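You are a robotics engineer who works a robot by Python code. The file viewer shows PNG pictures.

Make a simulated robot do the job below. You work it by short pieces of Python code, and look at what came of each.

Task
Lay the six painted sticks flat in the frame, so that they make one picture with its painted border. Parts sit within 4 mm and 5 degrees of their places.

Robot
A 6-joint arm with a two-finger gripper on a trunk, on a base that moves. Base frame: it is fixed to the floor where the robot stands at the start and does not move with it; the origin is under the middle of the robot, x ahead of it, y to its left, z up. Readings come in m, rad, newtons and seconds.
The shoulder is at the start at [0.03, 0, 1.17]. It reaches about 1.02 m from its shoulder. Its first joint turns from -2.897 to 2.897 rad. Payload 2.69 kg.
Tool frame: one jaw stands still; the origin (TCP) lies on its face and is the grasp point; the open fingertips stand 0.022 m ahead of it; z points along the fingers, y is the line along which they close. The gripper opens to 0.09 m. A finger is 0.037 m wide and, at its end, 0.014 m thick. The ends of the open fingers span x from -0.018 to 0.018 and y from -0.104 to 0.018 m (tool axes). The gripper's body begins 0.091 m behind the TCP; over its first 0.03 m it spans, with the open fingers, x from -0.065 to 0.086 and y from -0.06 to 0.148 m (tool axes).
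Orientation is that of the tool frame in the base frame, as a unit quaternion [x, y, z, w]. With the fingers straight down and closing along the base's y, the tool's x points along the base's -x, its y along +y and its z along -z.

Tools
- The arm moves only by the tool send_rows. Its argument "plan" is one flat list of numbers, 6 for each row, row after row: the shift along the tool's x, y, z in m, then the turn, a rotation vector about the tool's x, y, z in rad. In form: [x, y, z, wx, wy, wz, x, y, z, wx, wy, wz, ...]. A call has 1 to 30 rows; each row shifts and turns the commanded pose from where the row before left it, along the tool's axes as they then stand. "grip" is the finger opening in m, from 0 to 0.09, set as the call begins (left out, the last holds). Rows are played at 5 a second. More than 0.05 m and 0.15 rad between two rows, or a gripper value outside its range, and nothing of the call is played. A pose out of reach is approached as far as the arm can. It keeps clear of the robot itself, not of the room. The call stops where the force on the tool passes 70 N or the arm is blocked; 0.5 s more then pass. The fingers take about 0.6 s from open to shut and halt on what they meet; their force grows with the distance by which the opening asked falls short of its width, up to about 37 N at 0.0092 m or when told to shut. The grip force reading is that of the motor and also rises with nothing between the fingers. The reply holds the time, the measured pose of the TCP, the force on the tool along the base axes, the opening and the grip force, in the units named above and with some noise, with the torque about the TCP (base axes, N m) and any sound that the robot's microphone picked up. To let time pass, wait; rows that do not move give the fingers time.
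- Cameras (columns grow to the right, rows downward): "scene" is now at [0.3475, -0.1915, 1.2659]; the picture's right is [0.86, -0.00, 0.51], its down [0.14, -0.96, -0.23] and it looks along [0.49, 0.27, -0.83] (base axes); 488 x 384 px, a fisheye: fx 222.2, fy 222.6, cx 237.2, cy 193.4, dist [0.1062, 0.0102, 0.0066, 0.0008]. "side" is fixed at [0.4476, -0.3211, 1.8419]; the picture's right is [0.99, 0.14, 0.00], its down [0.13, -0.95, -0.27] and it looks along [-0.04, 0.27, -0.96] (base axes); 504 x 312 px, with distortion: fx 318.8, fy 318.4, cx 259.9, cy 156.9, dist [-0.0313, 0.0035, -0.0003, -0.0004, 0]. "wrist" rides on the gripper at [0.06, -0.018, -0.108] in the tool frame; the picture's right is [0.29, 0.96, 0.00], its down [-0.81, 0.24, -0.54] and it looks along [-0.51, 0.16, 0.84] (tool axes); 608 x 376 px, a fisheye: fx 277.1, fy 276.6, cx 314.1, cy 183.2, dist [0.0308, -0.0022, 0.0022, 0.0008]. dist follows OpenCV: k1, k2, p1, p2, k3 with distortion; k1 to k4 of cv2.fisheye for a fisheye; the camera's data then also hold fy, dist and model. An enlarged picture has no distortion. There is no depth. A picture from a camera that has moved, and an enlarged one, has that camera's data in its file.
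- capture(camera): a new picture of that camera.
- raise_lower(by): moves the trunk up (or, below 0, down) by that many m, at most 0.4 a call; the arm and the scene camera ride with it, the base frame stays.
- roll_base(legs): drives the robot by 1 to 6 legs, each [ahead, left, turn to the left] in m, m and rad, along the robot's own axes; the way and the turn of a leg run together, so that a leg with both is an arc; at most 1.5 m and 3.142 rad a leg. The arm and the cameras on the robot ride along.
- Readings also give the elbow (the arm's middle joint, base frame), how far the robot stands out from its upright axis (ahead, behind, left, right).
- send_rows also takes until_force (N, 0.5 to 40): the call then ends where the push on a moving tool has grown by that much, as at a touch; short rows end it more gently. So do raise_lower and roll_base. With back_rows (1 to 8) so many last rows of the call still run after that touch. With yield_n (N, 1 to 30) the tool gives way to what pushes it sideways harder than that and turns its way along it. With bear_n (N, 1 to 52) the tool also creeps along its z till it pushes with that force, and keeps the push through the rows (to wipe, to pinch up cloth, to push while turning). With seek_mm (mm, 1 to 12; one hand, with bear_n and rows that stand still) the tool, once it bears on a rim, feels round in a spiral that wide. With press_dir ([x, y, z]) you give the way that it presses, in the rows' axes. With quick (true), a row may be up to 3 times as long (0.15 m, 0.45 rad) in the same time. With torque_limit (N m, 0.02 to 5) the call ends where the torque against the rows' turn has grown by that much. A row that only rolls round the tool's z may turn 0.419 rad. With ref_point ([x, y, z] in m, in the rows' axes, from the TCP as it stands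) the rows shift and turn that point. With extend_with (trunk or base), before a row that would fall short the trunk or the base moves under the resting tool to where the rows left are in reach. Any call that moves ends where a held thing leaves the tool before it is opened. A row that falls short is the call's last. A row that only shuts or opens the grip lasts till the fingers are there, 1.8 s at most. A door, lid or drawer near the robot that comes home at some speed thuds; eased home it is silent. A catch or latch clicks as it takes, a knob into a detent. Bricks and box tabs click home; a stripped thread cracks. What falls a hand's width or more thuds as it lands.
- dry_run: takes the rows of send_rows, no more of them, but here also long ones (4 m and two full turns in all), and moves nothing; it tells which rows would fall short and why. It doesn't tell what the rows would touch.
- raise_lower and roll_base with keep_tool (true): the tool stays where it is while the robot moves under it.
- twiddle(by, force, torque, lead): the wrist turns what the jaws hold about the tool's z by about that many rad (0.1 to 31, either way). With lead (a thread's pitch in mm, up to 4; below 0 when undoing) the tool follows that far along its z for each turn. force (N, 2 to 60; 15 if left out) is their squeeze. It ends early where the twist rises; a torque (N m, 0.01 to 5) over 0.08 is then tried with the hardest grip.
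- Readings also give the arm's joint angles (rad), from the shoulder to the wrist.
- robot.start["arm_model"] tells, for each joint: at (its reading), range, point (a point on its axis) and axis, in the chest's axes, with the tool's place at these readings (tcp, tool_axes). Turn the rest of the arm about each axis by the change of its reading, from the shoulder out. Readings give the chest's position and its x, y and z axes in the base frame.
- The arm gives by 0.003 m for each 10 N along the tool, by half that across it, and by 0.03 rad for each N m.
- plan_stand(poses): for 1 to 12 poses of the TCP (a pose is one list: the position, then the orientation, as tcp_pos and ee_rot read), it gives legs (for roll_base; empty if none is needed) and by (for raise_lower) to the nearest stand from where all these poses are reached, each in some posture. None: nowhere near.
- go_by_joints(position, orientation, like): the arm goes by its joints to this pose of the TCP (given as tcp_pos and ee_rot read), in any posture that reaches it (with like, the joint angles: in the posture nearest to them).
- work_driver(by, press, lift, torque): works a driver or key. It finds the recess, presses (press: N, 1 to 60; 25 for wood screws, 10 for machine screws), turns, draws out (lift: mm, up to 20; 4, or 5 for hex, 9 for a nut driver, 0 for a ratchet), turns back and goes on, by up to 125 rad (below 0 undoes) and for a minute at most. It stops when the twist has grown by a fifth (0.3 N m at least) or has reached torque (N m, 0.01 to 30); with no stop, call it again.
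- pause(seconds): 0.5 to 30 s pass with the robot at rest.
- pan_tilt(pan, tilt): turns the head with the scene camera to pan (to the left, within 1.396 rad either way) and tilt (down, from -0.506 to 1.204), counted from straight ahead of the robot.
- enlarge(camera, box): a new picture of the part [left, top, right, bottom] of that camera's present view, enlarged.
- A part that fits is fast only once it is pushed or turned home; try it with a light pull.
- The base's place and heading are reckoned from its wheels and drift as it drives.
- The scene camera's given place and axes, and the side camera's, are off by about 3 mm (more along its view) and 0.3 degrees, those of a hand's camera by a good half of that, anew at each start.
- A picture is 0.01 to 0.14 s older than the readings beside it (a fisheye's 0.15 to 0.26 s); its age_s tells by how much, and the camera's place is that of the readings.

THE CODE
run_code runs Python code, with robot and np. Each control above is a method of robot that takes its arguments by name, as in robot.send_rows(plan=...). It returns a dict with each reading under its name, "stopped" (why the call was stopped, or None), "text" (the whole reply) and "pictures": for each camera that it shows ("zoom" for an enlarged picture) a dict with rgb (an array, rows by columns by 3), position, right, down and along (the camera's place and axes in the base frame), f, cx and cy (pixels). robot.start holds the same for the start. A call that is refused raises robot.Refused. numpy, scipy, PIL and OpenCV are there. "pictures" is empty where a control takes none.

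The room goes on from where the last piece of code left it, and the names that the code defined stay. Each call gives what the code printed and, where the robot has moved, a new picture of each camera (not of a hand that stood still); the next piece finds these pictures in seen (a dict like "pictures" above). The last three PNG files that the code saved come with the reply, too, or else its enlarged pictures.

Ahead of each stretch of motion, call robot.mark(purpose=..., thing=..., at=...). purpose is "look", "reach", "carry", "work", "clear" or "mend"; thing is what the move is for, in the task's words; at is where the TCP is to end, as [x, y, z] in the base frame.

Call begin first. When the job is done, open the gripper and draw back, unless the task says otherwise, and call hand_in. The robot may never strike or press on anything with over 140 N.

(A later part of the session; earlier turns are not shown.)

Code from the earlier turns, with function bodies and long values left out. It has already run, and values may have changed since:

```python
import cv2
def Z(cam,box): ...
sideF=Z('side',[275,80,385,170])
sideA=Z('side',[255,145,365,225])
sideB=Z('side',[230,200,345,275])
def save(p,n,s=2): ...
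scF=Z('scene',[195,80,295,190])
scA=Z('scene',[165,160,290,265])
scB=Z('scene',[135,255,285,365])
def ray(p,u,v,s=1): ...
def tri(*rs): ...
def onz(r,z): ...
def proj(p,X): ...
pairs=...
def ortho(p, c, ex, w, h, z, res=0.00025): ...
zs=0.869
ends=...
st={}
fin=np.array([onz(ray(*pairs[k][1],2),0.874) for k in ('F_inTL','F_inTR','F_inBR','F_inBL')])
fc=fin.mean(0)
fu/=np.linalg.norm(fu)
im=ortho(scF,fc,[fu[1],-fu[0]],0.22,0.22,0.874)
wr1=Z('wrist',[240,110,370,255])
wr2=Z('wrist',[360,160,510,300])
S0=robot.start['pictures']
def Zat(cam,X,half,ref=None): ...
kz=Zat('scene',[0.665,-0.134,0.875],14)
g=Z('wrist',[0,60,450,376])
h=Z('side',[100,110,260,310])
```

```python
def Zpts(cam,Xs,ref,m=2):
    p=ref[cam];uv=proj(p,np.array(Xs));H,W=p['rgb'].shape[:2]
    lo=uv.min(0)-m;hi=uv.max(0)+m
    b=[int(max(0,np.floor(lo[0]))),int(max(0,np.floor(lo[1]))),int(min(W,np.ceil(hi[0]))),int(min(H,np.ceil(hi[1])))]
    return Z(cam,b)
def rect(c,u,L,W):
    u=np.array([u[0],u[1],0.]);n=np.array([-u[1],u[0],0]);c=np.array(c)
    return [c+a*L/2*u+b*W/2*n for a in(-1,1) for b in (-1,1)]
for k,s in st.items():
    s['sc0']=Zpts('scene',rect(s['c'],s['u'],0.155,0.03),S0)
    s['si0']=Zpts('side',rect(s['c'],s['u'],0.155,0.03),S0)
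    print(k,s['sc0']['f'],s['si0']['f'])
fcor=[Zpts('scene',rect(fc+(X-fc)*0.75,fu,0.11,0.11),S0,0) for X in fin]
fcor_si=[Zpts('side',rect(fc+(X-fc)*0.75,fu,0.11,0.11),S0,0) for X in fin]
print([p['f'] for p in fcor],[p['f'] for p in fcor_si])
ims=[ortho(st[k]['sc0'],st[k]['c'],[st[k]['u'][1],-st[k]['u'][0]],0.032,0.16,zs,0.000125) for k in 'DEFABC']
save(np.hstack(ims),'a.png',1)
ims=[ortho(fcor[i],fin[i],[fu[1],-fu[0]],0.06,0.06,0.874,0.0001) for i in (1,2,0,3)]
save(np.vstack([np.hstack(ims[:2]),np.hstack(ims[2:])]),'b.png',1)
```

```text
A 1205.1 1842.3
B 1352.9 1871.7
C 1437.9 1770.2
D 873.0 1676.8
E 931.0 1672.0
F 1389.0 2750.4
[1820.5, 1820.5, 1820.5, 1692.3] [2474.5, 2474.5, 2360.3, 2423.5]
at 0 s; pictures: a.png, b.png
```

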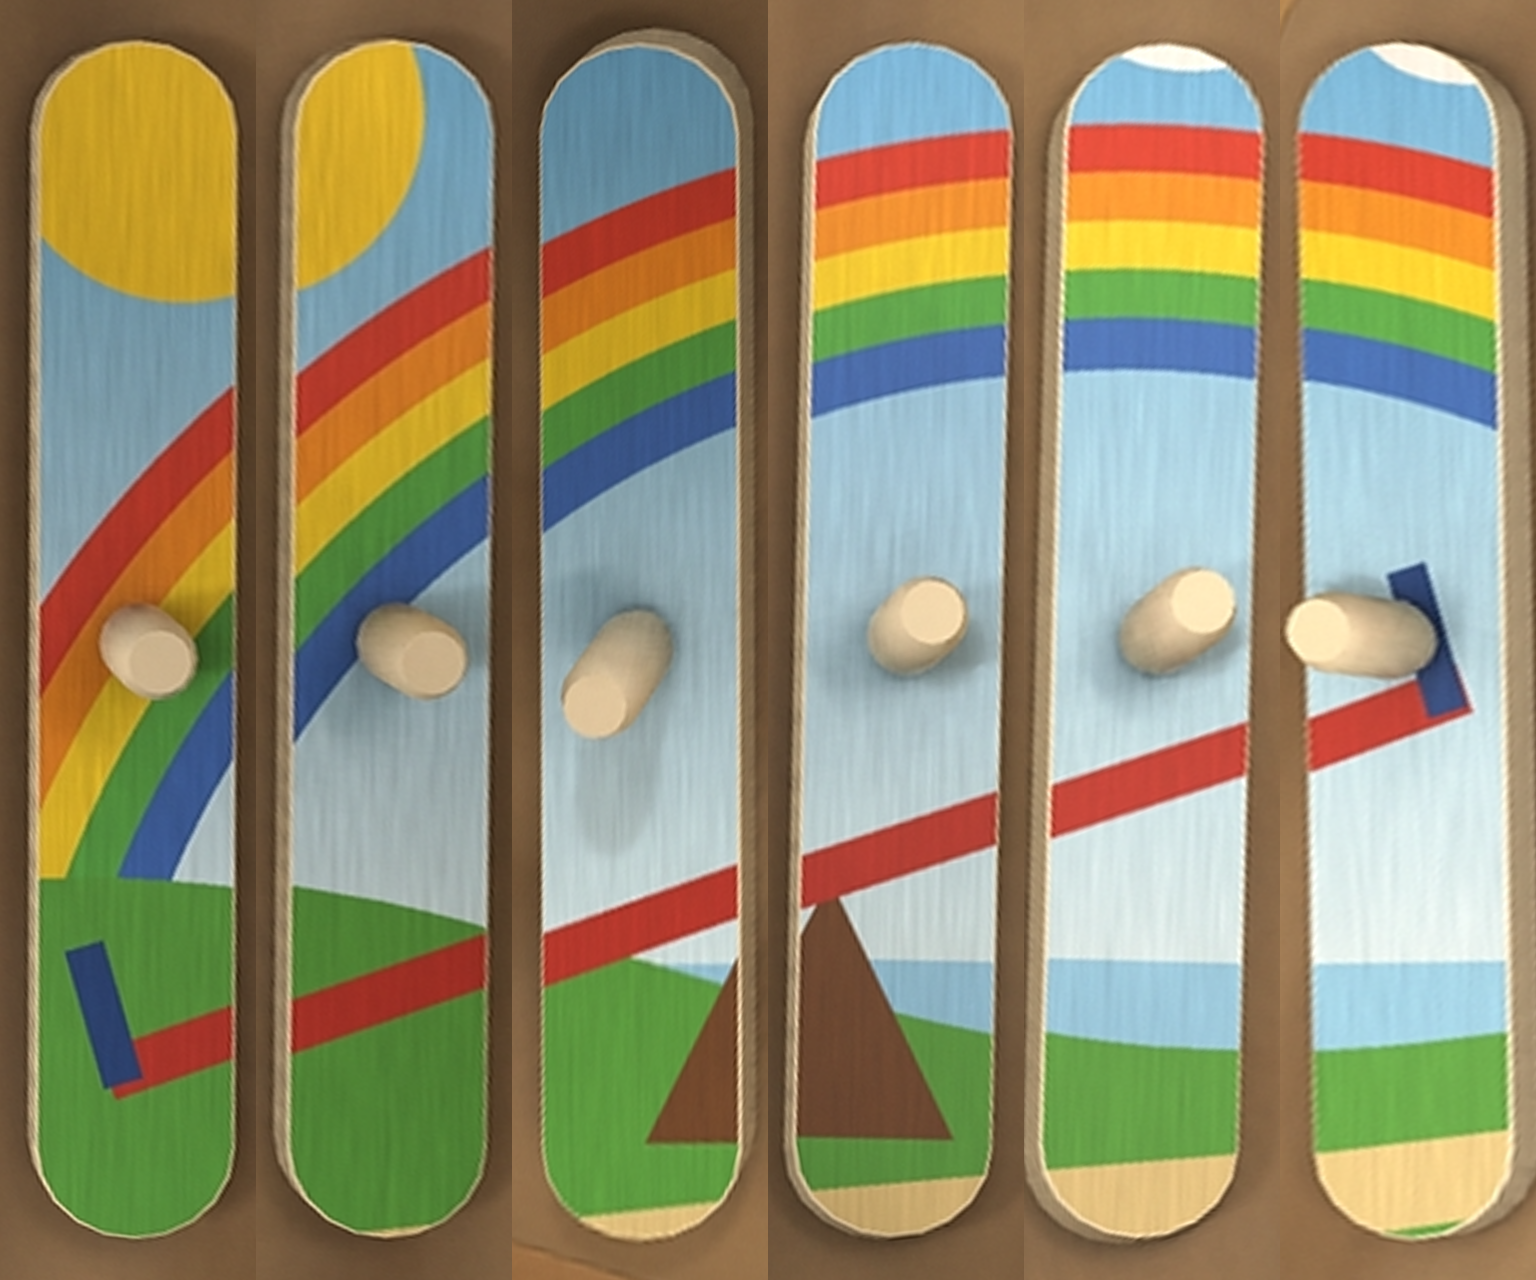

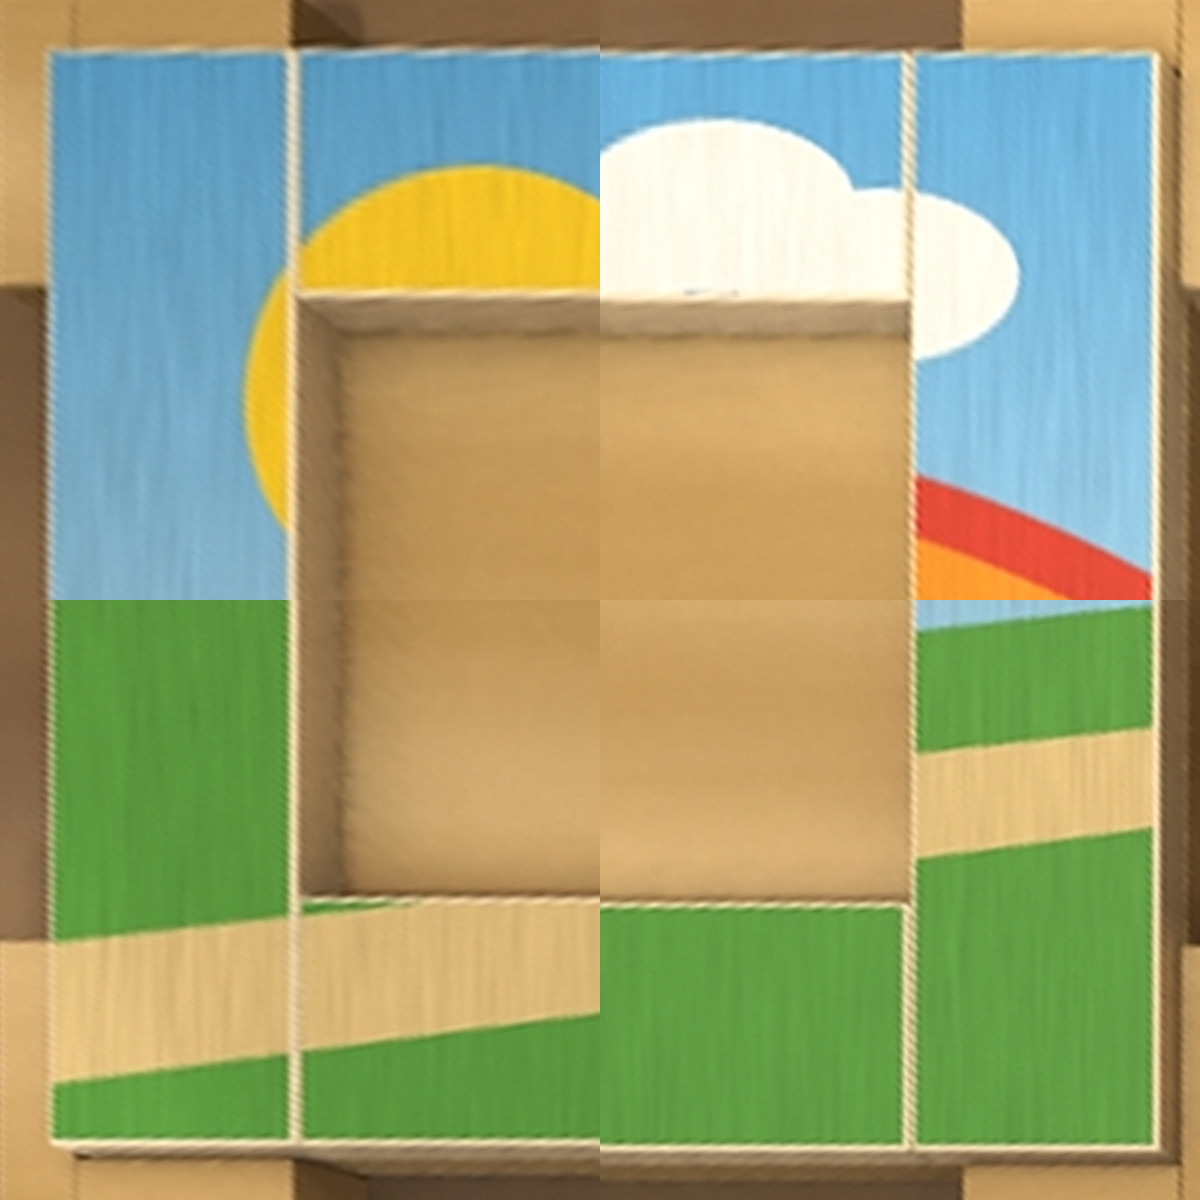

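```python
from scipy.spatial.transform import Rotation as Rot
from scipy.optimize import least_squares
from scipy.ndimage import map_coordinates, gaussian_filter1d
def Rpose(q):  # q = x,y,z,yaw,(roll about long axis, pitch)
    r=q[4] if len(q)>4 else 0;p=q[5] if len(q)>5 else 0
    return Rot.from_euler('ZYX',[q[3],p,r]).as_matrix()
def stick_outline(L,W):
    P=[];N=[];r=W/2;h=L/2-r
    for a in np.linspace(-h,h,50):
        for s in(-1,1):P.append([a,s*r]);N.append([0,s])
    for t in np.linspace(-1.4,1.4,21):
        for s in(-1,1):
            n=np.array([s*np.cos(t),np.sin(t)]);P.append([s*h,0]+r*n);N.append(n)
    return np.array(P,float),np.array(N,float)
def stick_sd(P,L,W):
    h=L/2-W/2
    return np.hypot(np.maximum(np.abs(P[:,0])-h,0),P[:,1])-W/2
def samp(p,X):
    uv=proj(p,X);H,W=p['rgb'].shape[:2]
    ok=(uv[...,0]>1)&(uv[...,0]<W-2)&(uv[...,1]>1)&(uv[...,1]<H-2)&((X-p['position'])@p['along']>0.01)
    c=np.stack([map_coordinates(p['rgb'][...,i].astype(float),[uv[...,1],uv[...,0]],order=1,mode='nearest') for i in range(3)],-1)
    return c,ok
WOOD=np.array([0.70,0.58,0.42]);WOOD/=np.linalg.norm(WOOD)
def edges(p,q,P,N,r=0.002,vis=None):
    R=Rpose(q);t=np.linspace(-r,r,61)
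    X2=P[:,None,:]+t[None,:,None]*N[:,None,:]
    X=np.array(q[:3])+X2@R[:,:2].T
    c,ok=samp(p,X);out=[];idx=[]
    if vis is not None: ok=ok&vis(p,X)
    d=c-(c@WOOD)[...,None]*WOOD
    for i in range(len(P)):
        if not ok[i].all():continue
        d0=d[i,:8].mean(0);m=np.linalg.norm(d0)
        if m<35:continue
        s=d[i]@d0/m/m
        j=np.where(s<0.55)[0]
        if len(j)==0 or j[0]<10 or j[0]>55:continue
        j=j[0]
        if np.linalg.norm(d[i,j:],axis=1).min()>0.45*m:continue
        f=(s[j-1]-0.55)/(s[j-1]-s[j]);out.append(X[i,j-1]*(1-f)+X[i,j]*f);idx.append(i)
    if not out: return np.zeros((0,3)),np.array(idx,int)
    D=np.array(out)-p['position']
    return D/np.linalg.norm(D,axis=1)[:,None],np.array(idx)
def toplane(o,D,q):
    R=Rpose(q);n=R[:,2];c=np.array(q[:3])
    X=o+D*(((c-o)@n)/(D@n))[:,None]
    return (X-c)@R[:,:2]
def fit_stick(ps,q,L,W,free=(0,1,3),rs=(0.003,0.0015),vis=None,fs=0.00015):
    v=np.array(list(q)+[0]*(6-len(q))+[L,W],float);free=list(free)
    for r in rs:
        P,N=stick_outline(v[6],v[7])
        obs=[(p['position'],edges(p,v[:6],P,N,r,vis)[0]) for p in ps]
        def res(x):
            w=v.copy();w[free]=x
            return np.concatenate([stick_sd(toplane(o,D,w[:6]),w[6],w[7]) for o,D in obs])
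        so=least_squares(res,v[free],loss='soft_l1',f_scale=fs,x_scale=0.001)
        so=least_squares(res,so.x,loss='cauchy',f_scale=fs,x_scale=0.001);v[free]=so.x
    return v,len(so.fun),1000*np.median(np.abs(so.fun)),obs
for k,s in st.items():
    q=[*s['c'][:2],zs,np.arctan2(s['u'][1],s['u'][0])]
    for c in('sc0','si0'):
        v,n,e,obs=fit_stick([s[c]],q,0.149,0.0243,free=(0,1,3,6,7),rs=(0.006,0.003,0.002))
        s['q'+c]=v;s['o'+c]=obs
        print(k,c,v[:3],round(np.degrees(v[3]),2),v[6:]*1000,n,round(e,3))
# frame: paint edges. local x = along sticks (toward the sky), y = toward the sun side
def frame_outline(a,b,A,B):
    P=[];N=[];T=[]
    for t in np.linspace(-0.07,0.07,40):
        for s in(-1,1):
            P.append([s*a/2,t]);N.append([-s,0]);T.append((0,s,0))
            P.append([t,s*b/2]);N.append([0,-s]);T.append((1,s,1))
            P.append([s*A/2,t]);N.append([s,0]);T.append((0,s,2))
            P.append([t*1.35,s*B/2]);N.append([0,s]);T.append((1,s,3))
    return np.array(P,float),np.array(N,float),np.array(T)
def frame_res(o,D,T,w):
    X=toplane(o,D,w[:6]);return X[np.arange(len(X)),T[:,0]]*T[:,1]-w[6+T[:,2]]/2
def fit_frame(ps,q,dims,free=(0,1,3),rs=(0.003,0.0015),vis=None,fs=0.00015):
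    v=np.array(list(q)+[0]*(6-len(q))+list(dims),float);free=list(free)
    for r in rs:
        P,N,T=frame_outline(*v[6:]);obs=[]
        for p in ps:
            D,i=edges(p,v[:6],P,N,r,vis);obs.append((p['position'],D,T[i]))
        def res(x):
            w=v.copy();w[free]=x
            return np.concatenate([frame_res(*ob,w) for ob in obs])
        so=least_squares(res,v[free],loss='soft_l1',f_scale=fs,x_scale=0.001)
        so=least_squares(res,so.x,loss='cauchy',f_scale=fs,x_scale=0.001);v[free]=so.x
    return v,len(so.fun),1000*np.median(np.abs(so.fun)),obs
q=[*fc[:2],0.874,np.radians(-9.84)]
FO={}
for nm,ps in(('sc',fcor),('si',fcor_si)):
    v,n,e,obs=fit_frame(ps,q,[0.153,0.152,0.201,0.2],free=(0,1,3,6,7,8,9),rs=(0.005,0.003,0.002));FO[nm]=(v,obs)
    print(nm,v[:3],np.degrees(v[3:6]),v[6:]*1000,n,e)

def Rtool(psi):
    y=np.array([np.cos(psi),np.sin(psi),0]);z=np.array([0,0,-1.]);return np.column_stack([np.cross(y,z),y,z])
cmd=dict(p=np.array(robot.start['tcp_pos']),R=Rot.from_quat(robot.start['ee_rot']).as_matrix(),psi=np.pi/2)
def rows_for(poses):
    p,R=cmd['p'].copy(),cmd['R'].copy();rows=[]
    for P,psi in poses:
        Rn=Rtool(psi);rows.append(np.r_[R.T@(P-p),Rot.from_matrix(R.T@Rn).as_rotvec()]);p,R=np.array(P),Rn
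    return np.array(rows)
def path(ctrl,psi1,vmax=0.045,wmax=0.14,turn=(0,1),nmin=3):
    # Bezier through control points from the present commanded pose, eased in and out
    from scipy.special import comb
    C=np.array([cmd['p']]+list(ctrl));n=len(C)-1;t=np.linspace(0,1,600)
    B=sum(comb(n,i)*((1-t)**(n-i)*t**i)[:,None]*C[i] for i in range(n+1))
    s=np.r_[0,np.cumsum(np.linalg.norm(np.diff(B,axis=0),axis=1))]
    x=np.clip(((s/s[-1] if s[-1]>1e-6 else t)-turn[0])/(turn[1]-turn[0]),0,1)
    x=0.5*x+0.5*x*x*(3-2*x)
    psi=cmd['psi']+(psi1-cmd['psi'])*x
    cost=np.r_[0,np.cumsum(np.maximum(np.diff(s)/vmax,np.abs(np.diff(psi))/wmax)+1e-9)]
    N=max(nmin,int(np.ceil(cost[-1]+2.0)))
    w=np.ones(N)
    for i,f in enumerate((0.3,0.7)):
        w[i]=min(w[i],f);w[-1-i]=min(w[-1-i],f)
    c=np.cumsum(w)/w.sum()*cost[-1]
    return [(np.array([np.interp(ci,cost,B[:,j]) for j in range(3)]),np.interp(ci,cost,psi)) for ci in c]
def go(poses,**kw):
    global last
    rows=rows_for(poses)
    r=robot.send_rows(plan=[float(x) for x in rows.ravel()],**kw);last=r
    cmd['p']=np.array(poses[-1][0]);cmd['psi']=poses[-1][1];cmd['R']=Rtool(cmd['psi'])
    Rm=Rot.from_quat(r['ee_rot']).as_matrix()
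    print('rows',len(rows),'stopped',r['stopped'],'tcp',np.array(r['tcp_pos']),'err mm',1000*(np.array(r['tcp_pos'])-cmd['p']),'rot err deg',np.degrees(Rot.from_matrix(Rm@cmd['R'].T).as_rotvec()),'F',r['ft_force'],'T',r['torque'],'gap',r['finger_gap'],r['finger_force'])
    return r
KX=0.004;KR=0.0055
def tcp_for(knob_xy,psi,z,kx=KX,ky=-KR):
    R=Rtool(psi);P=np.array([knob_xy[0],knob_xy[1],z])-R[:,0]*kx-R[:,1]*ky;return P
qD=st['D']['qsc0'];P=tcp_for(qD[:2],qD[3],0.945,ky=-0.009)
pl=path([P+[-0.02,-0.008,0.1],P],qD[3])
print(robot.dry_run(plan=[float(x) for x in rows_for(pl).ravel()])['text'])
```

```text
A sc0 [ 0.4651 -0.1044  0.869 ] 83.1 [148.7267  24.461 ] 116 0.041
A si0 [ 0.4631 -0.1041  0.869 ] 82.54 [149.1248  24.7001] 115 0.061
B sc0 [ 0.5715 -0.1119  0.869 ] 71.37 [148.537   24.4285] 124 0.056
B si0 [ 0.5698 -0.1124  0.869 ] 70.79 [148.6439  24.7128] 124 0.052
C sc0 [ 0.6666 -0.1338  0.869 ] -71.76 [148.1947  24.4833] 118 0.046
C si0 [ 0.665  -0.1368  0.869 ] -72.36 [145.9641  24.7716] 129 0.055
D sc0 [ 0.4245 -0.2856  0.869 ] 83.03 [149.0212  24.2566] 141 0.093
D si0 [ 0.4205 -0.2854  0.869 ] 82.58 [149.0389  24.3242] 139 0.103
E sc0 [ 0.4883 -0.3039  0.869 ] 80.45 [149.2039  24.2466] 139 0.087
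E si0 [ 0.4843 -0.3042  0.869 ] 79.83 [149.4033  24.2697] 137 0.129
F sc0 [ 0.6053 -0.3263  0.869 ] -172.16 [149.2837  24.4153] 124 0.056
F si0 [ 0.6014 -0.3278  0.869 ] -172.69 [149.7114  24.5964] 124 0.072
sc [0.6138 0.0936 0.874 ] [-9.8292  0.      0.    ] [152.8692 152.8325 200.578  200.4236] 384 0.04416535441912478
si [0.6135 0.0927 0.874 ] [-10.4557   0.       0.    ] [152.9383 153.0086 200.8998 201.1114] 401 0.0743960032621449
every row is in reach
at 0 s; pictures: scene, wrist, side
```

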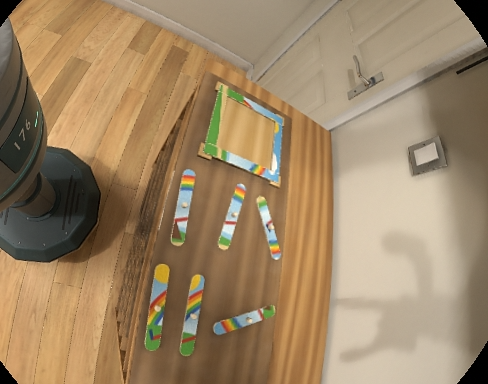

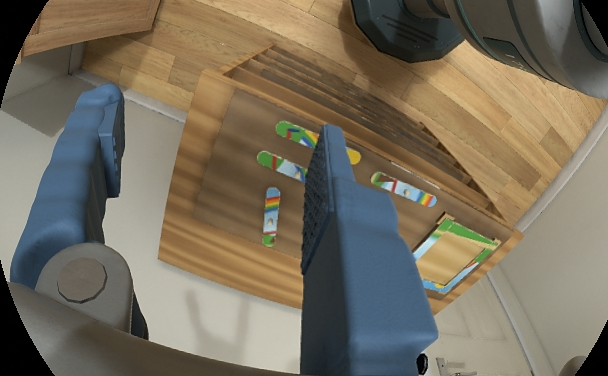

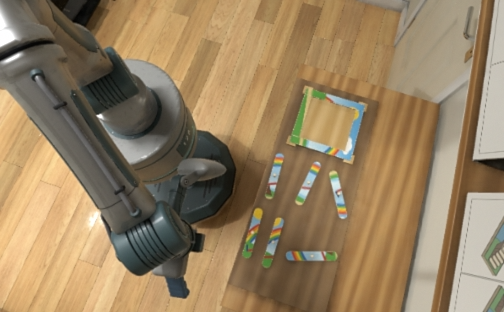

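```python
robot.mark(purpose='reach',thing='painted stick with the sun (first from the left)',at=[float(x) for x in tcp_for(qD[:2],qD[3],0.894)])
r=go(pl,grip=0.026)
print(r['text'])
for k,p in r['pictures'].items(): print(k,p['position'],p['along'],p['age_s'])
```

```text
rows 8 stopped None tcp [ 0.4274 -0.2748  0.9473] err mm [-2.1965  2.3036  2.3   ] rot err deg [0.2358 0.1005 0.3136] F [0.0, -0.4, 0.2] T [0.0, 0.01, 0.02] gap 0.0255 0.0
clock: 2.8
tcp_pos: [0.4274, -0.2748, 0.9473]
ee_rot: [0.058, 0.998, 0.002, -0.001]
ft_force: [0.0, -0.4, 0.2]
torque: [0.0, 0.01, 0.02]
finger_gap: 0.0255
finger_force: 0.0
joint angles: [0.607, 0.578, 0.0, 2.025, 0.007, 0.541, -0.497]
elbow: [0.2416, -0.145, 1.4866]
joints allow a turn about the tool's z of: [3.491, -2.443]
trunk travel left (down, up): [-0.239, 0.301]
robot x, y, heading: [0.0035, 0.001, 0.0]
stands out: [0.519, 0.27, 0.27, 0.338]
chest position: [0.0022, -0.0018, 1.1703]
chest axes: [[1.0, 0.0, -0.0025], [0.0, 1.0, 0.0014], [0.0025, -0.0014, 1.0]]
head pan, tilt: [-0.534, -0.269]
at 3 s; pictures: scene, wrist, side
```

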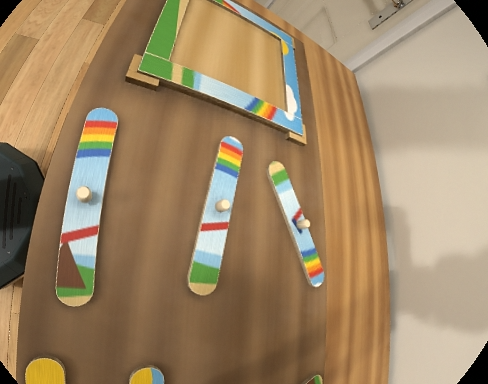

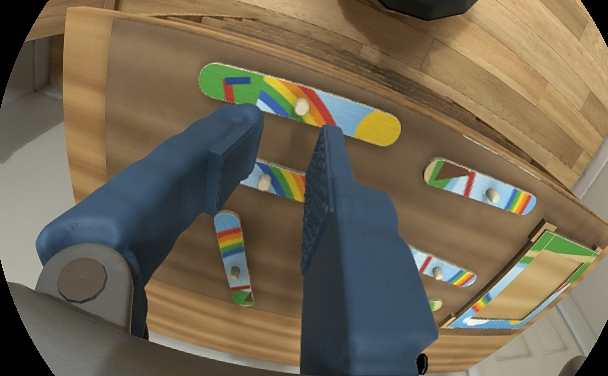

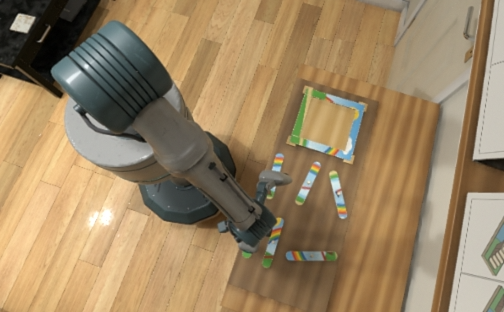

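```python
S1=dict(seen)
for k,p in S1.items(): print(k,p['position'],p['right'],p['down'],p['along'],p['age_s'])
def u_of(q): return np.array([np.cos(q[3]),np.sin(q[3]),0])
w1={k:Zpts('wrist',rect(st[k]['qsc0'][:3],u_of(st[k]['qsc0']),0.16,0.035),S1) for k in 'DAF'}
w1['fr']=Zpts('wrist',rect(fc,fu,0.2,0.2),S1)
s1={k:Zpts('scene',rect(st[k]['qsc0'][:3],u_of(st[k]['qsc0']),0.16,0.035),S1) for k in 'ABC'}
s1['fr']=Zpts('scene',rect(fc,fu,0.2,0.2),S1)
tips=Z('wrist',[195,85,365,280])
for k,p in w1.items(): print(k,p['position'],p['along'],p['f'])
for nm,dd in(('w',w1),('s',s1)):
  for k,p in dd.items():
    if k=='fr':continue
    v,n,e,obs=fit_stick([p],st[k]['qsc0'][:4],0.149,0.0243,free=(0,1,3,6,7),rs=(0.008,0.004,0.002))
    print(nm,k,v[:3],round(np.degrees(v[3]),2),v[6:]*1000,n,round(e,3))
save(w1['D'],'a.png');save(tips,'b.png');save(s1['A'],'c.png')
```

```text
scene [ 0.4839 -0.1433  1.0416] [ 0.8559 -0.1022  0.507 ] [ 0.0226 -0.972  -0.2339] [ 0.5167  0.2116 -0.8296] 0.226
wrist [ 0.3661 -0.2861  1.0567] [-0.1746  0.9846  0.0053] [0.832  0.1447 0.5356] [ 0.5266  0.098  -0.8445] 0.18
side [ 0.4476 -0.3211  1.8419] [0.9903 0.1388 0.    ] [ 0.1336 -0.9534 -0.2705] [-0.0375  0.2678 -0.9627] 0.117
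D [ 0.3661 -0.2861  1.0567] [ 0.5266  0.098  -0.8445] 653.4
A [ 0.3661 -0.2861  1.0567] [ 0.5266  0.098  -0.8445] 840.6
F [ 0.3661 -0.2861  1.0567] [ 0.5266  0.098  -0.8445] 1381.0
fr [ 0.3661 -0.2861  1.0567] [ 0.5266  0.098  -0.8445] 470.2
w D [ 0.4204 -0.2841  0.869 ] 82.37 [151.0529  24.7639] 127 0.101
w A [ 0.4633 -0.1054  0.869 ] 82.42 [142.2577  25.0002] 104 0.034
w F [ 0.6035 -0.3274  0.869 ] -172.81 [151.7956  24.7912] 131 0.052
s A [ 0.4648 -0.1016  0.869 ] 83.06 [143.5974  24.6452] 123 0.055
s B [ 0.5714 -0.1118  0.869 ] 71.4 [148.8128  24.6161] 124 0.055
s C [ 0.6674 -0.136   0.869 ] -71.72 [144.6704  24.6651] 123 0.05
at 3 s; pictures: a.png, b.png, c.png
```

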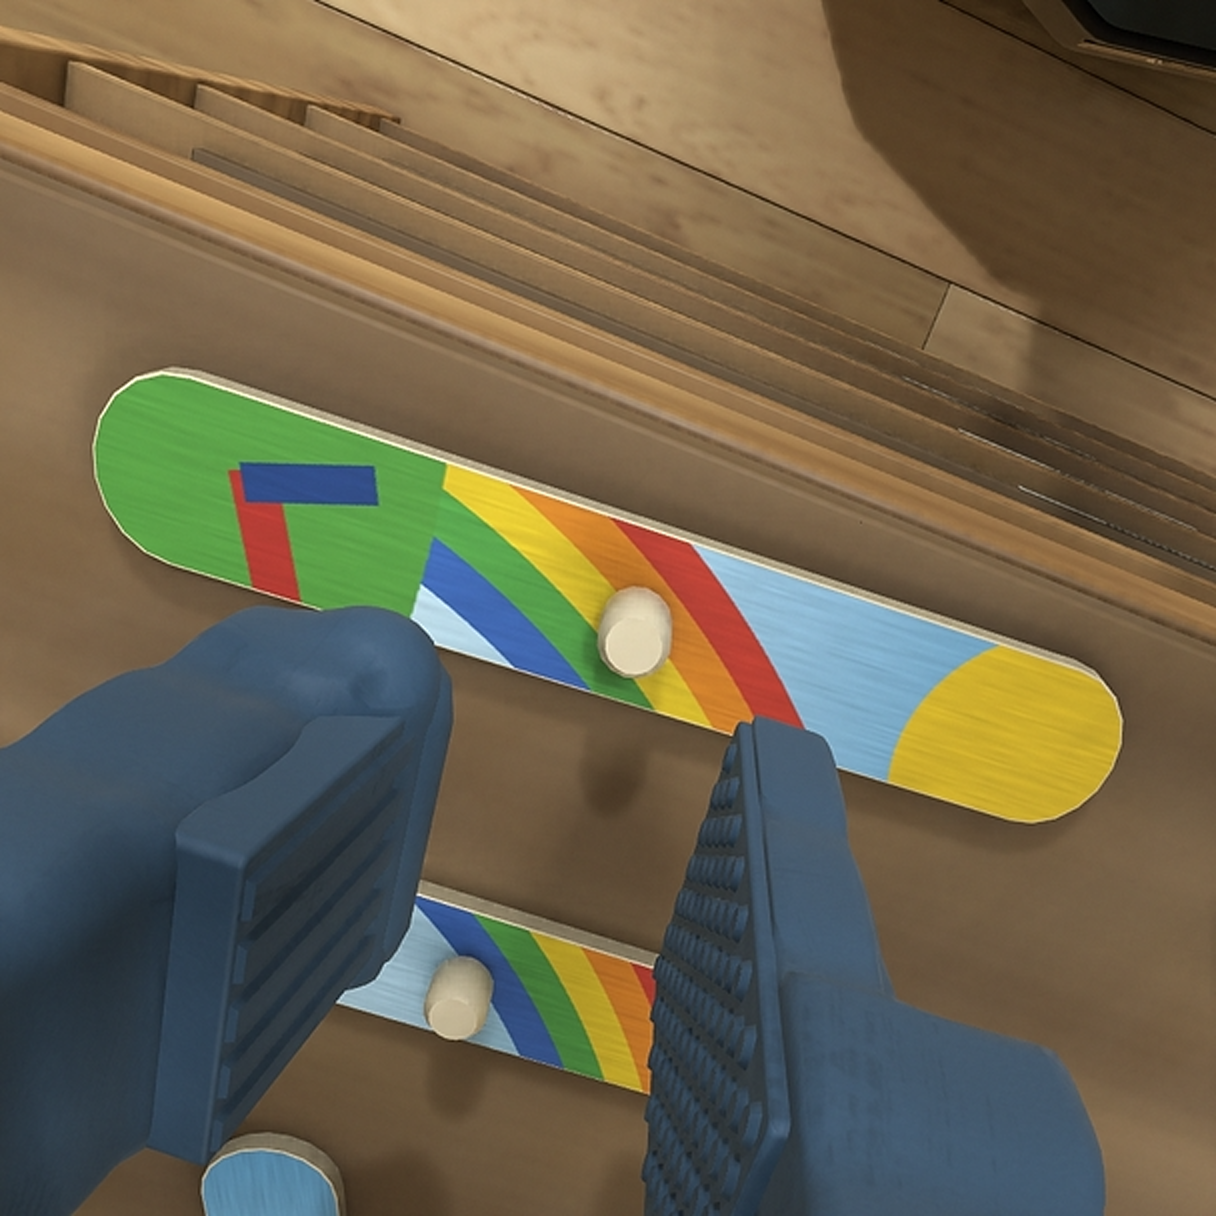

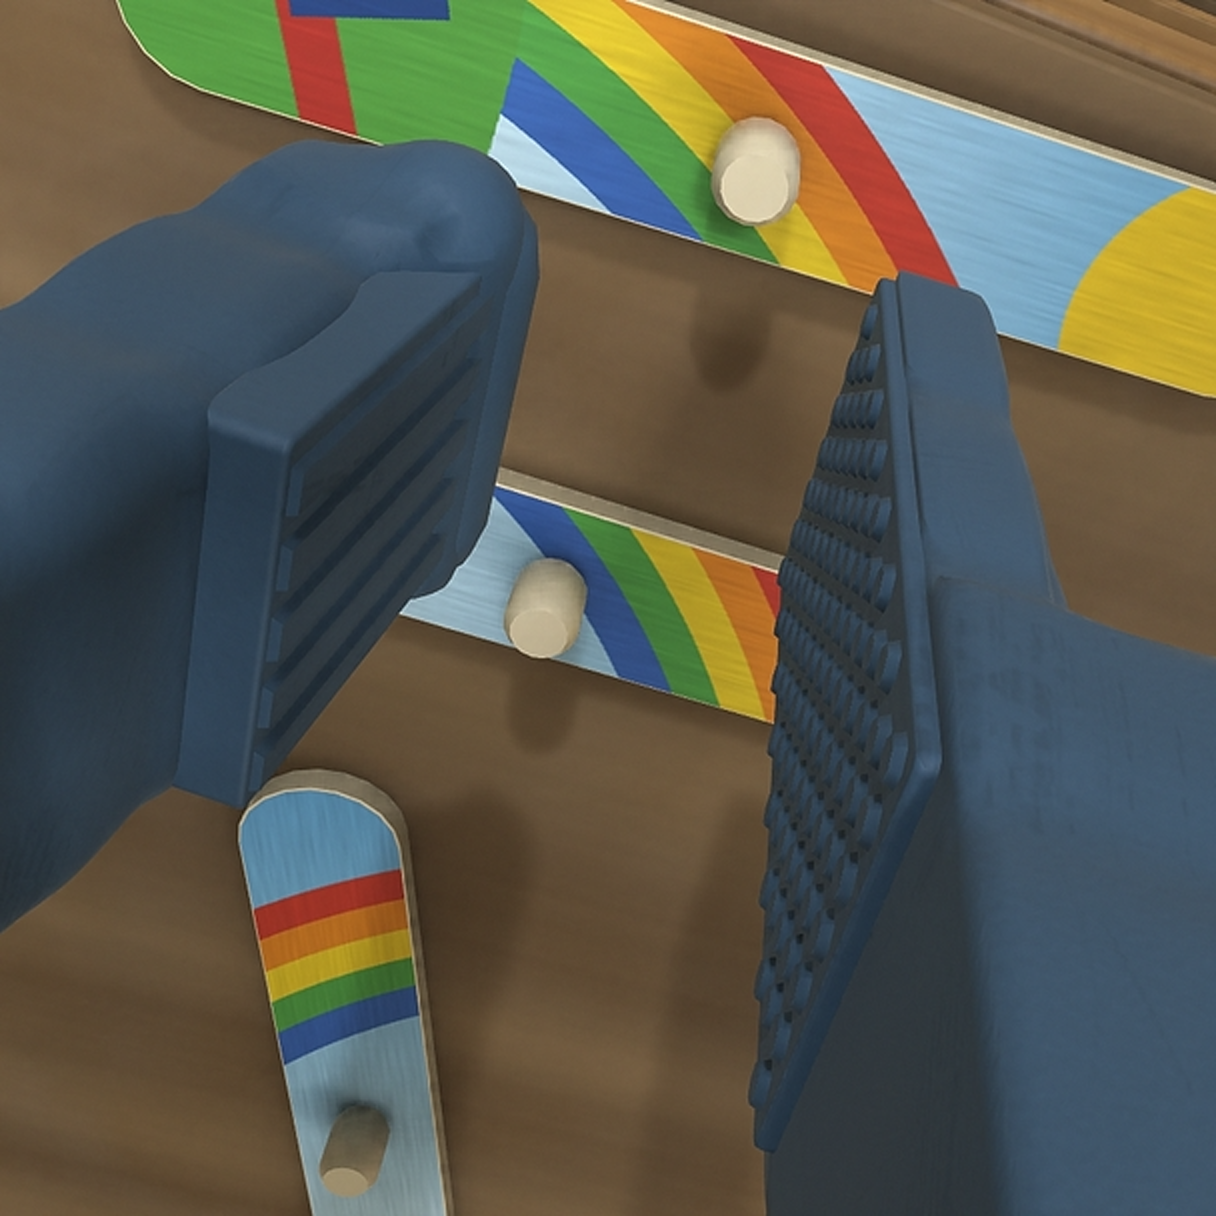

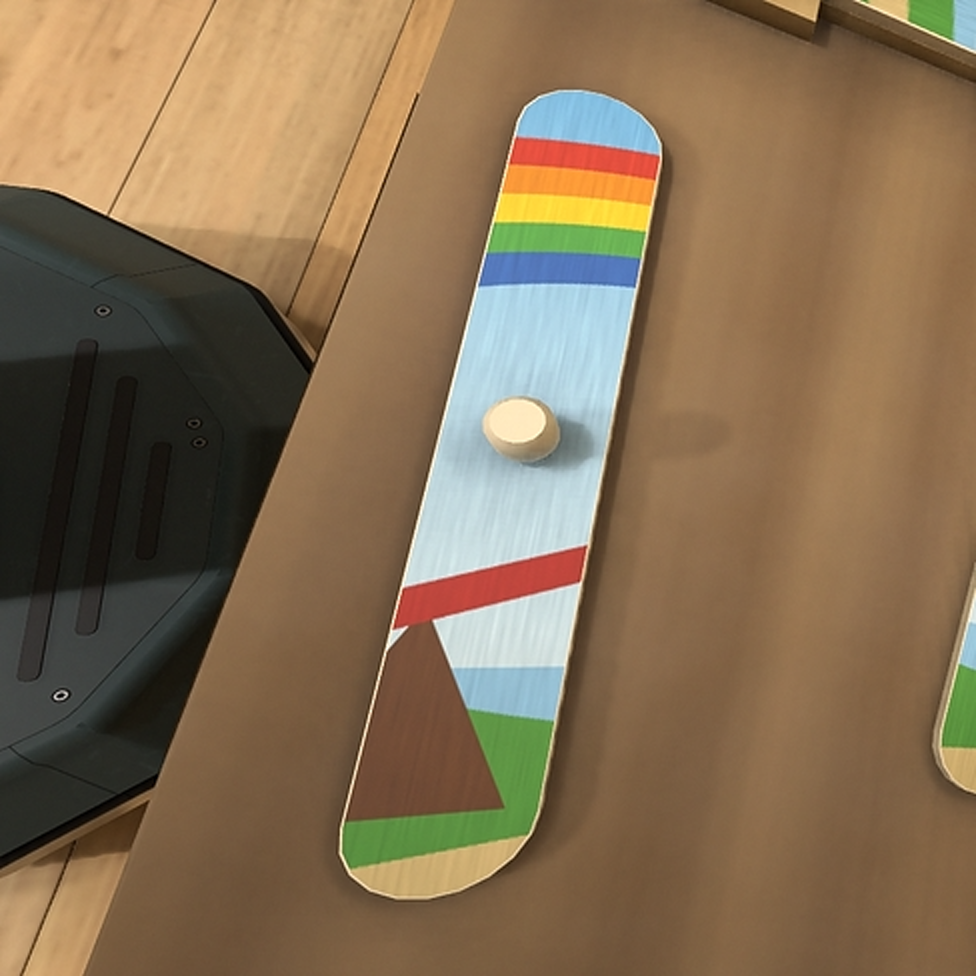

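```python
def camR(p): return np.column_stack([p['right'],p['down'],p['along']])
for rd,S in((robot.start,S0),(last,S1)):
    Rm=Rot.from_quat(rd['ee_rot']).as_matrix()
    print(rd['ee_rot'],rd['tcp_pos'])
    for c in('wrist','scene'):
        print(c,Rm.T@(S[c]['position']-rd['tcp_pos']),(Rm.T@camR(S[c])).T.ravel())
Rm=Rot.from_quat(last['ee_rot']).as_matrix();Pm=np.array(last['tcp_pos'])
def tray(p,u,v,s=2):
    o,d=ray(p,u,v,s);return Rm.T@(o-Pm),Rm.T@d
for nm,uv,y in(('fix near tip',(880,280),0.001),('fix near root',(918,768),0.001),('fix far root',(757,1147),0.001),('fix far tip',(782,590),0.0),
              ('mov near tip',(486,272),-0.0255),('mov near root',(288,447),-0.0255),('mov far root',(245,806),-0.0255),('mov far tip',(437,575),-0.0255),('mov lip near',(535,225),-0.0255),('mov lip far',(485,525),-0.0255),('mov top',(440,141),-0.0325)):
    o,d=tray(tips,*uv)
    x=0.0185 if 'far' not in nm else -0.0185
    print(nm,'on y',1000*(o+d*(y-o[1])/d[1]),'on x',1000*(o+d*(x-o[0])/d[0]))
im=cv2.resize(tips['rgb'],None,fx=2,fy=2,interpolation=cv2.INTER_CUBIC)
for y in(0,-0.0255):
    X=np.array([[0.0185,y,0.022],[-0.0185,y,0.022],[-0.0185,y,-0.022],[0.0185,y,-0.022]])
    uv=(proj(tips,Pm+X@Rm.T)+.5)*2-.5
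    cv2.polylines(im,[uv.round().astype(np.int32)],True,(255,0,255),1)
save(im,'a.png',1)
```

```text
[0.001, 1.0, 0.0, 0.0] [0.3064, -0.3297, 1.1713]
wrist [ 0.0591 -0.0174 -0.1093] [ 0.2907  0.9568 -0.0011 -0.8084  0.245  -0.5353 -0.512   0.1565  0.8446]
scene [-0.0408  0.1383 -0.0946] [-0.8613  0.0013 -0.5081 -0.1372 -0.9634  0.2301 -0.4893  0.2679  0.83  ]
[0.058, 0.998, 0.002, -0.001] [0.4274, -0.2748, 0.9473]
wrist [ 0.0598 -0.0179 -0.1093] [ 0.2875  0.9578 -0.0009 -0.8084  0.2422 -0.5365 -0.5136  0.1551  0.844 ]
scene [-0.0407  0.1375 -0.0939] [-0.8608 -0.0004 -0.5089 -0.1356 -0.9637  0.2299 -0.4906  0.2668  0.8295]
fix near tip on y [13.4377  1.     24.666 ] on x [18.5    -1.0628 10.0411]
fix near root on y [ 13.2185   1.     -45.5438] on x [ 18.5     -1.142  -52.7734]
fix far root on y [-18.3694   1.     -45.0776] on x [-18.5      1.0316 -44.9702]
fix far tip on y [-14.3737   0.      14.4978] on x [-18.5      0.9955  21.3847]
mov near tip on y [ 31.6346 -25.5    -41.6213] on x [ 18.5    -29.041  -10.0675]
mov near root on y [ 40.0091 -25.5    -75.4716] on x [ 18.5    -33.7497 -38.7072]
mov far root on y [ 28.1278 -25.5    -75.1511] on x [-18.5    -36.6797 -24.8577]
mov far tip on y [ 12.5077 -25.5    -37.7009] on x [-18.5    -30.4802   9.2463]
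mov lip near on y [ 27.0701 -25.5    -22.0561] on x [ 18.5    -27.4884   0.7823]
mov lip far on y [  1.4916 -25.5    -13.3641] on x [-18.5    -28.1045  19.5287]
mov top on y [ 28.0215 -32.5    -15.4219] on x [ 18.5    -36.8712  12.6976]
at 3 s; pictures: a.png
```

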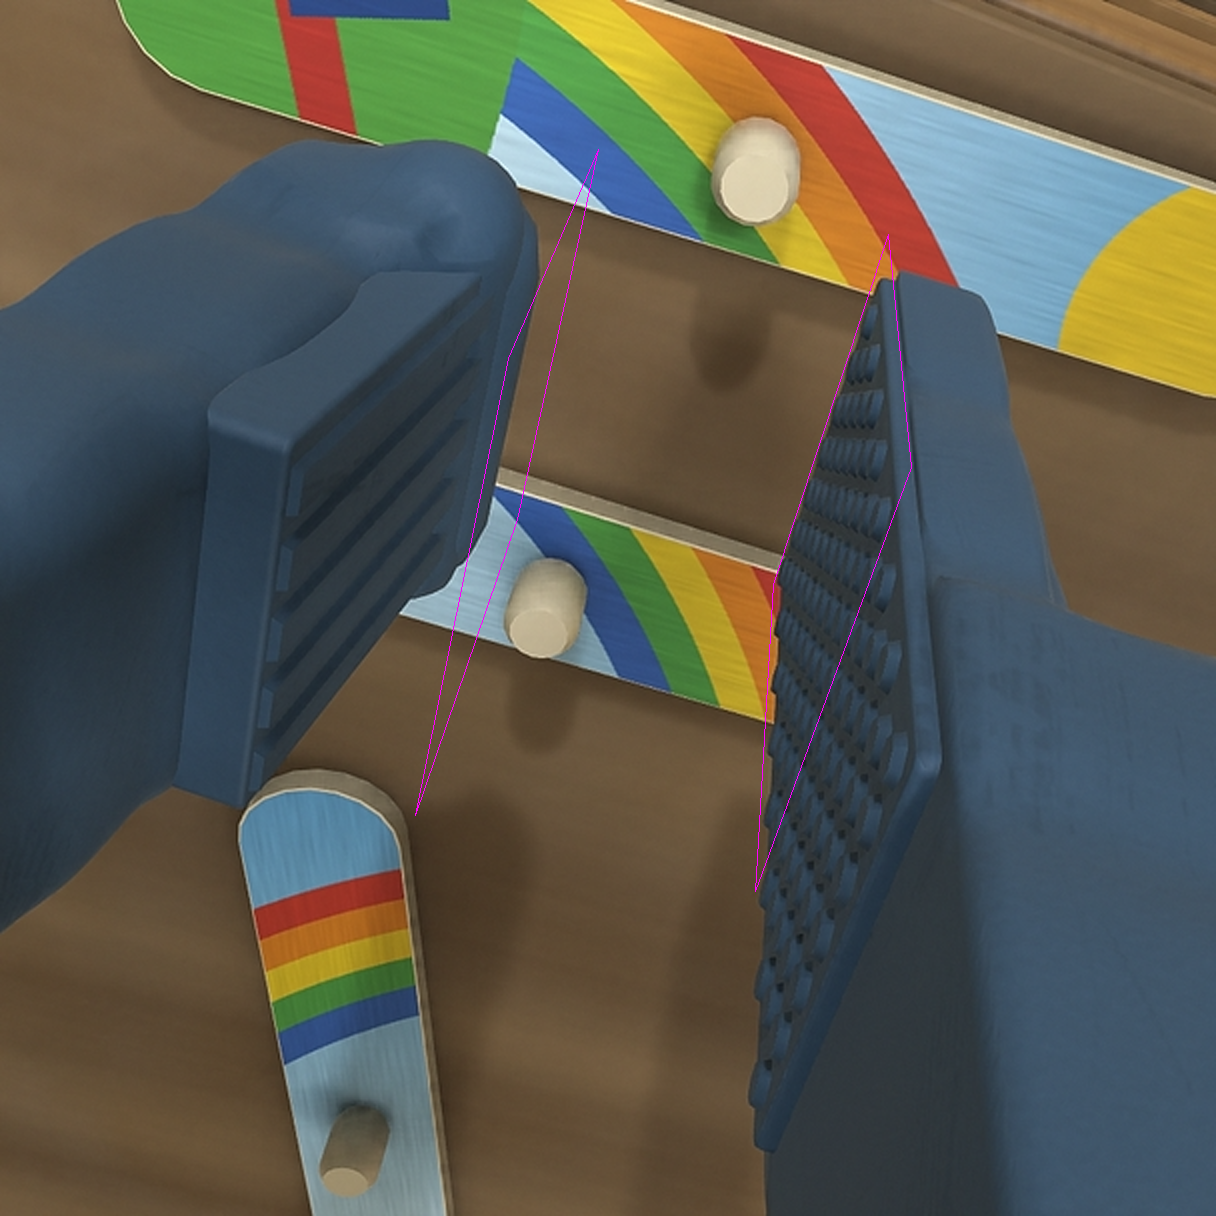

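```python
R0=Rot.from_quat(robot.start['ee_rot']).as_matrix();P0=np.array(robot.start['tcp_pos'])
for nm,uv in(('near tip',(358,503)),('near root',(355,546)),('far root',(372,623)),('far tip',(379,562)),('lip near',(367,497)),('top',(345,479))):
    o,d=ray(g,*uv,2);o=R0.T@(o-P0);d=R0.T@d
    x=0.014 if 'far' not in nm else -0.014
    print('open',nm,1000*(o+d*(x-o[0])/d[0]))
for nm,uv in(('near tip',(486,272)),('near root',(288,447)),('far root',(245,806)),('far tip',(437,575)),('lip near',(535,225)),('lip far',(485,525)),('top',(440,141))):
    o,d=tray(tips,*uv)
    print('26mm',nm,[1000*(o+d*((w if 'far' not in nm else -w)-o[0])/d[0]) for w in (0.014,0.011)])
o,d=ray(g,280,743,2);o=R0.T@(o-P0);d=R0.T@d
for x in(0.015,0.02,0.025):print('pivot',1000*(o+d*(x-o[0])/d[0]))
```

```text
open near tip [ 14.     -92.2183  -8.94  ]
open near root [ 14.     -74.358  -36.3065]
open far root [-14.     -74.9511 -34.3167]
open far tip [-14.     -95.3303   1.4098]
open lip near [ 14.     -94.1048  -1.8178]
open top [  14.     -109.2156    9.3644]
26mm near tip [array([ 14.    , -30.2542,   0.743 ]), array([ 11.   , -31.063,   7.95 ])]
26mm near root [array([ 14.    , -35.4756, -31.0156]), array([ 11.    , -36.6263, -25.8878])]
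26mm far root [array([-14.    , -35.6008, -29.7114]), array([-11.    , -34.8815, -32.9473])]
26mm far tip [array([-14.    , -29.7574,   2.4331]), array([-11.    , -29.2756,  -2.109 ])]
26mm lip near [array([ 14.    , -28.5325,  12.7744]), array([ 11.    , -29.2286,  20.7691])]
26mm lip far [array([-14.    , -27.5182,  12.1247]), array([-11.    , -27.1274,   7.1887])]
26mm top [array([ 14.    , -38.9371,  25.9872]), array([ 11.    , -40.3143,  34.847 ])]
pivot [ 15.     -47.2232 -88.1674]
pivot [ 20.     -43.8413 -90.5653]
pivot [ 25.     -40.4594 -92.9631]
at 3 s; pictures: none, as the robot has not moved
```

```python
mt=Z('wrist',[195,95,290,215]);print(mt['f'])
im=mt['rgb'].astype(float)
gm=np.clip((im[...,2]-40)/(135-40),0,1)*255
save(np.dstack([gm]*3).astype(np.uint8),'a.png')
sg=Z('side',[205,190,290,275]);save(sg,'b.png')
save(S0['wrist']['rgb'][70:340,0:170],'c.png',4)
```

```text
1287.9
at 3 s; pictures: a.png, b.png, c.png
```

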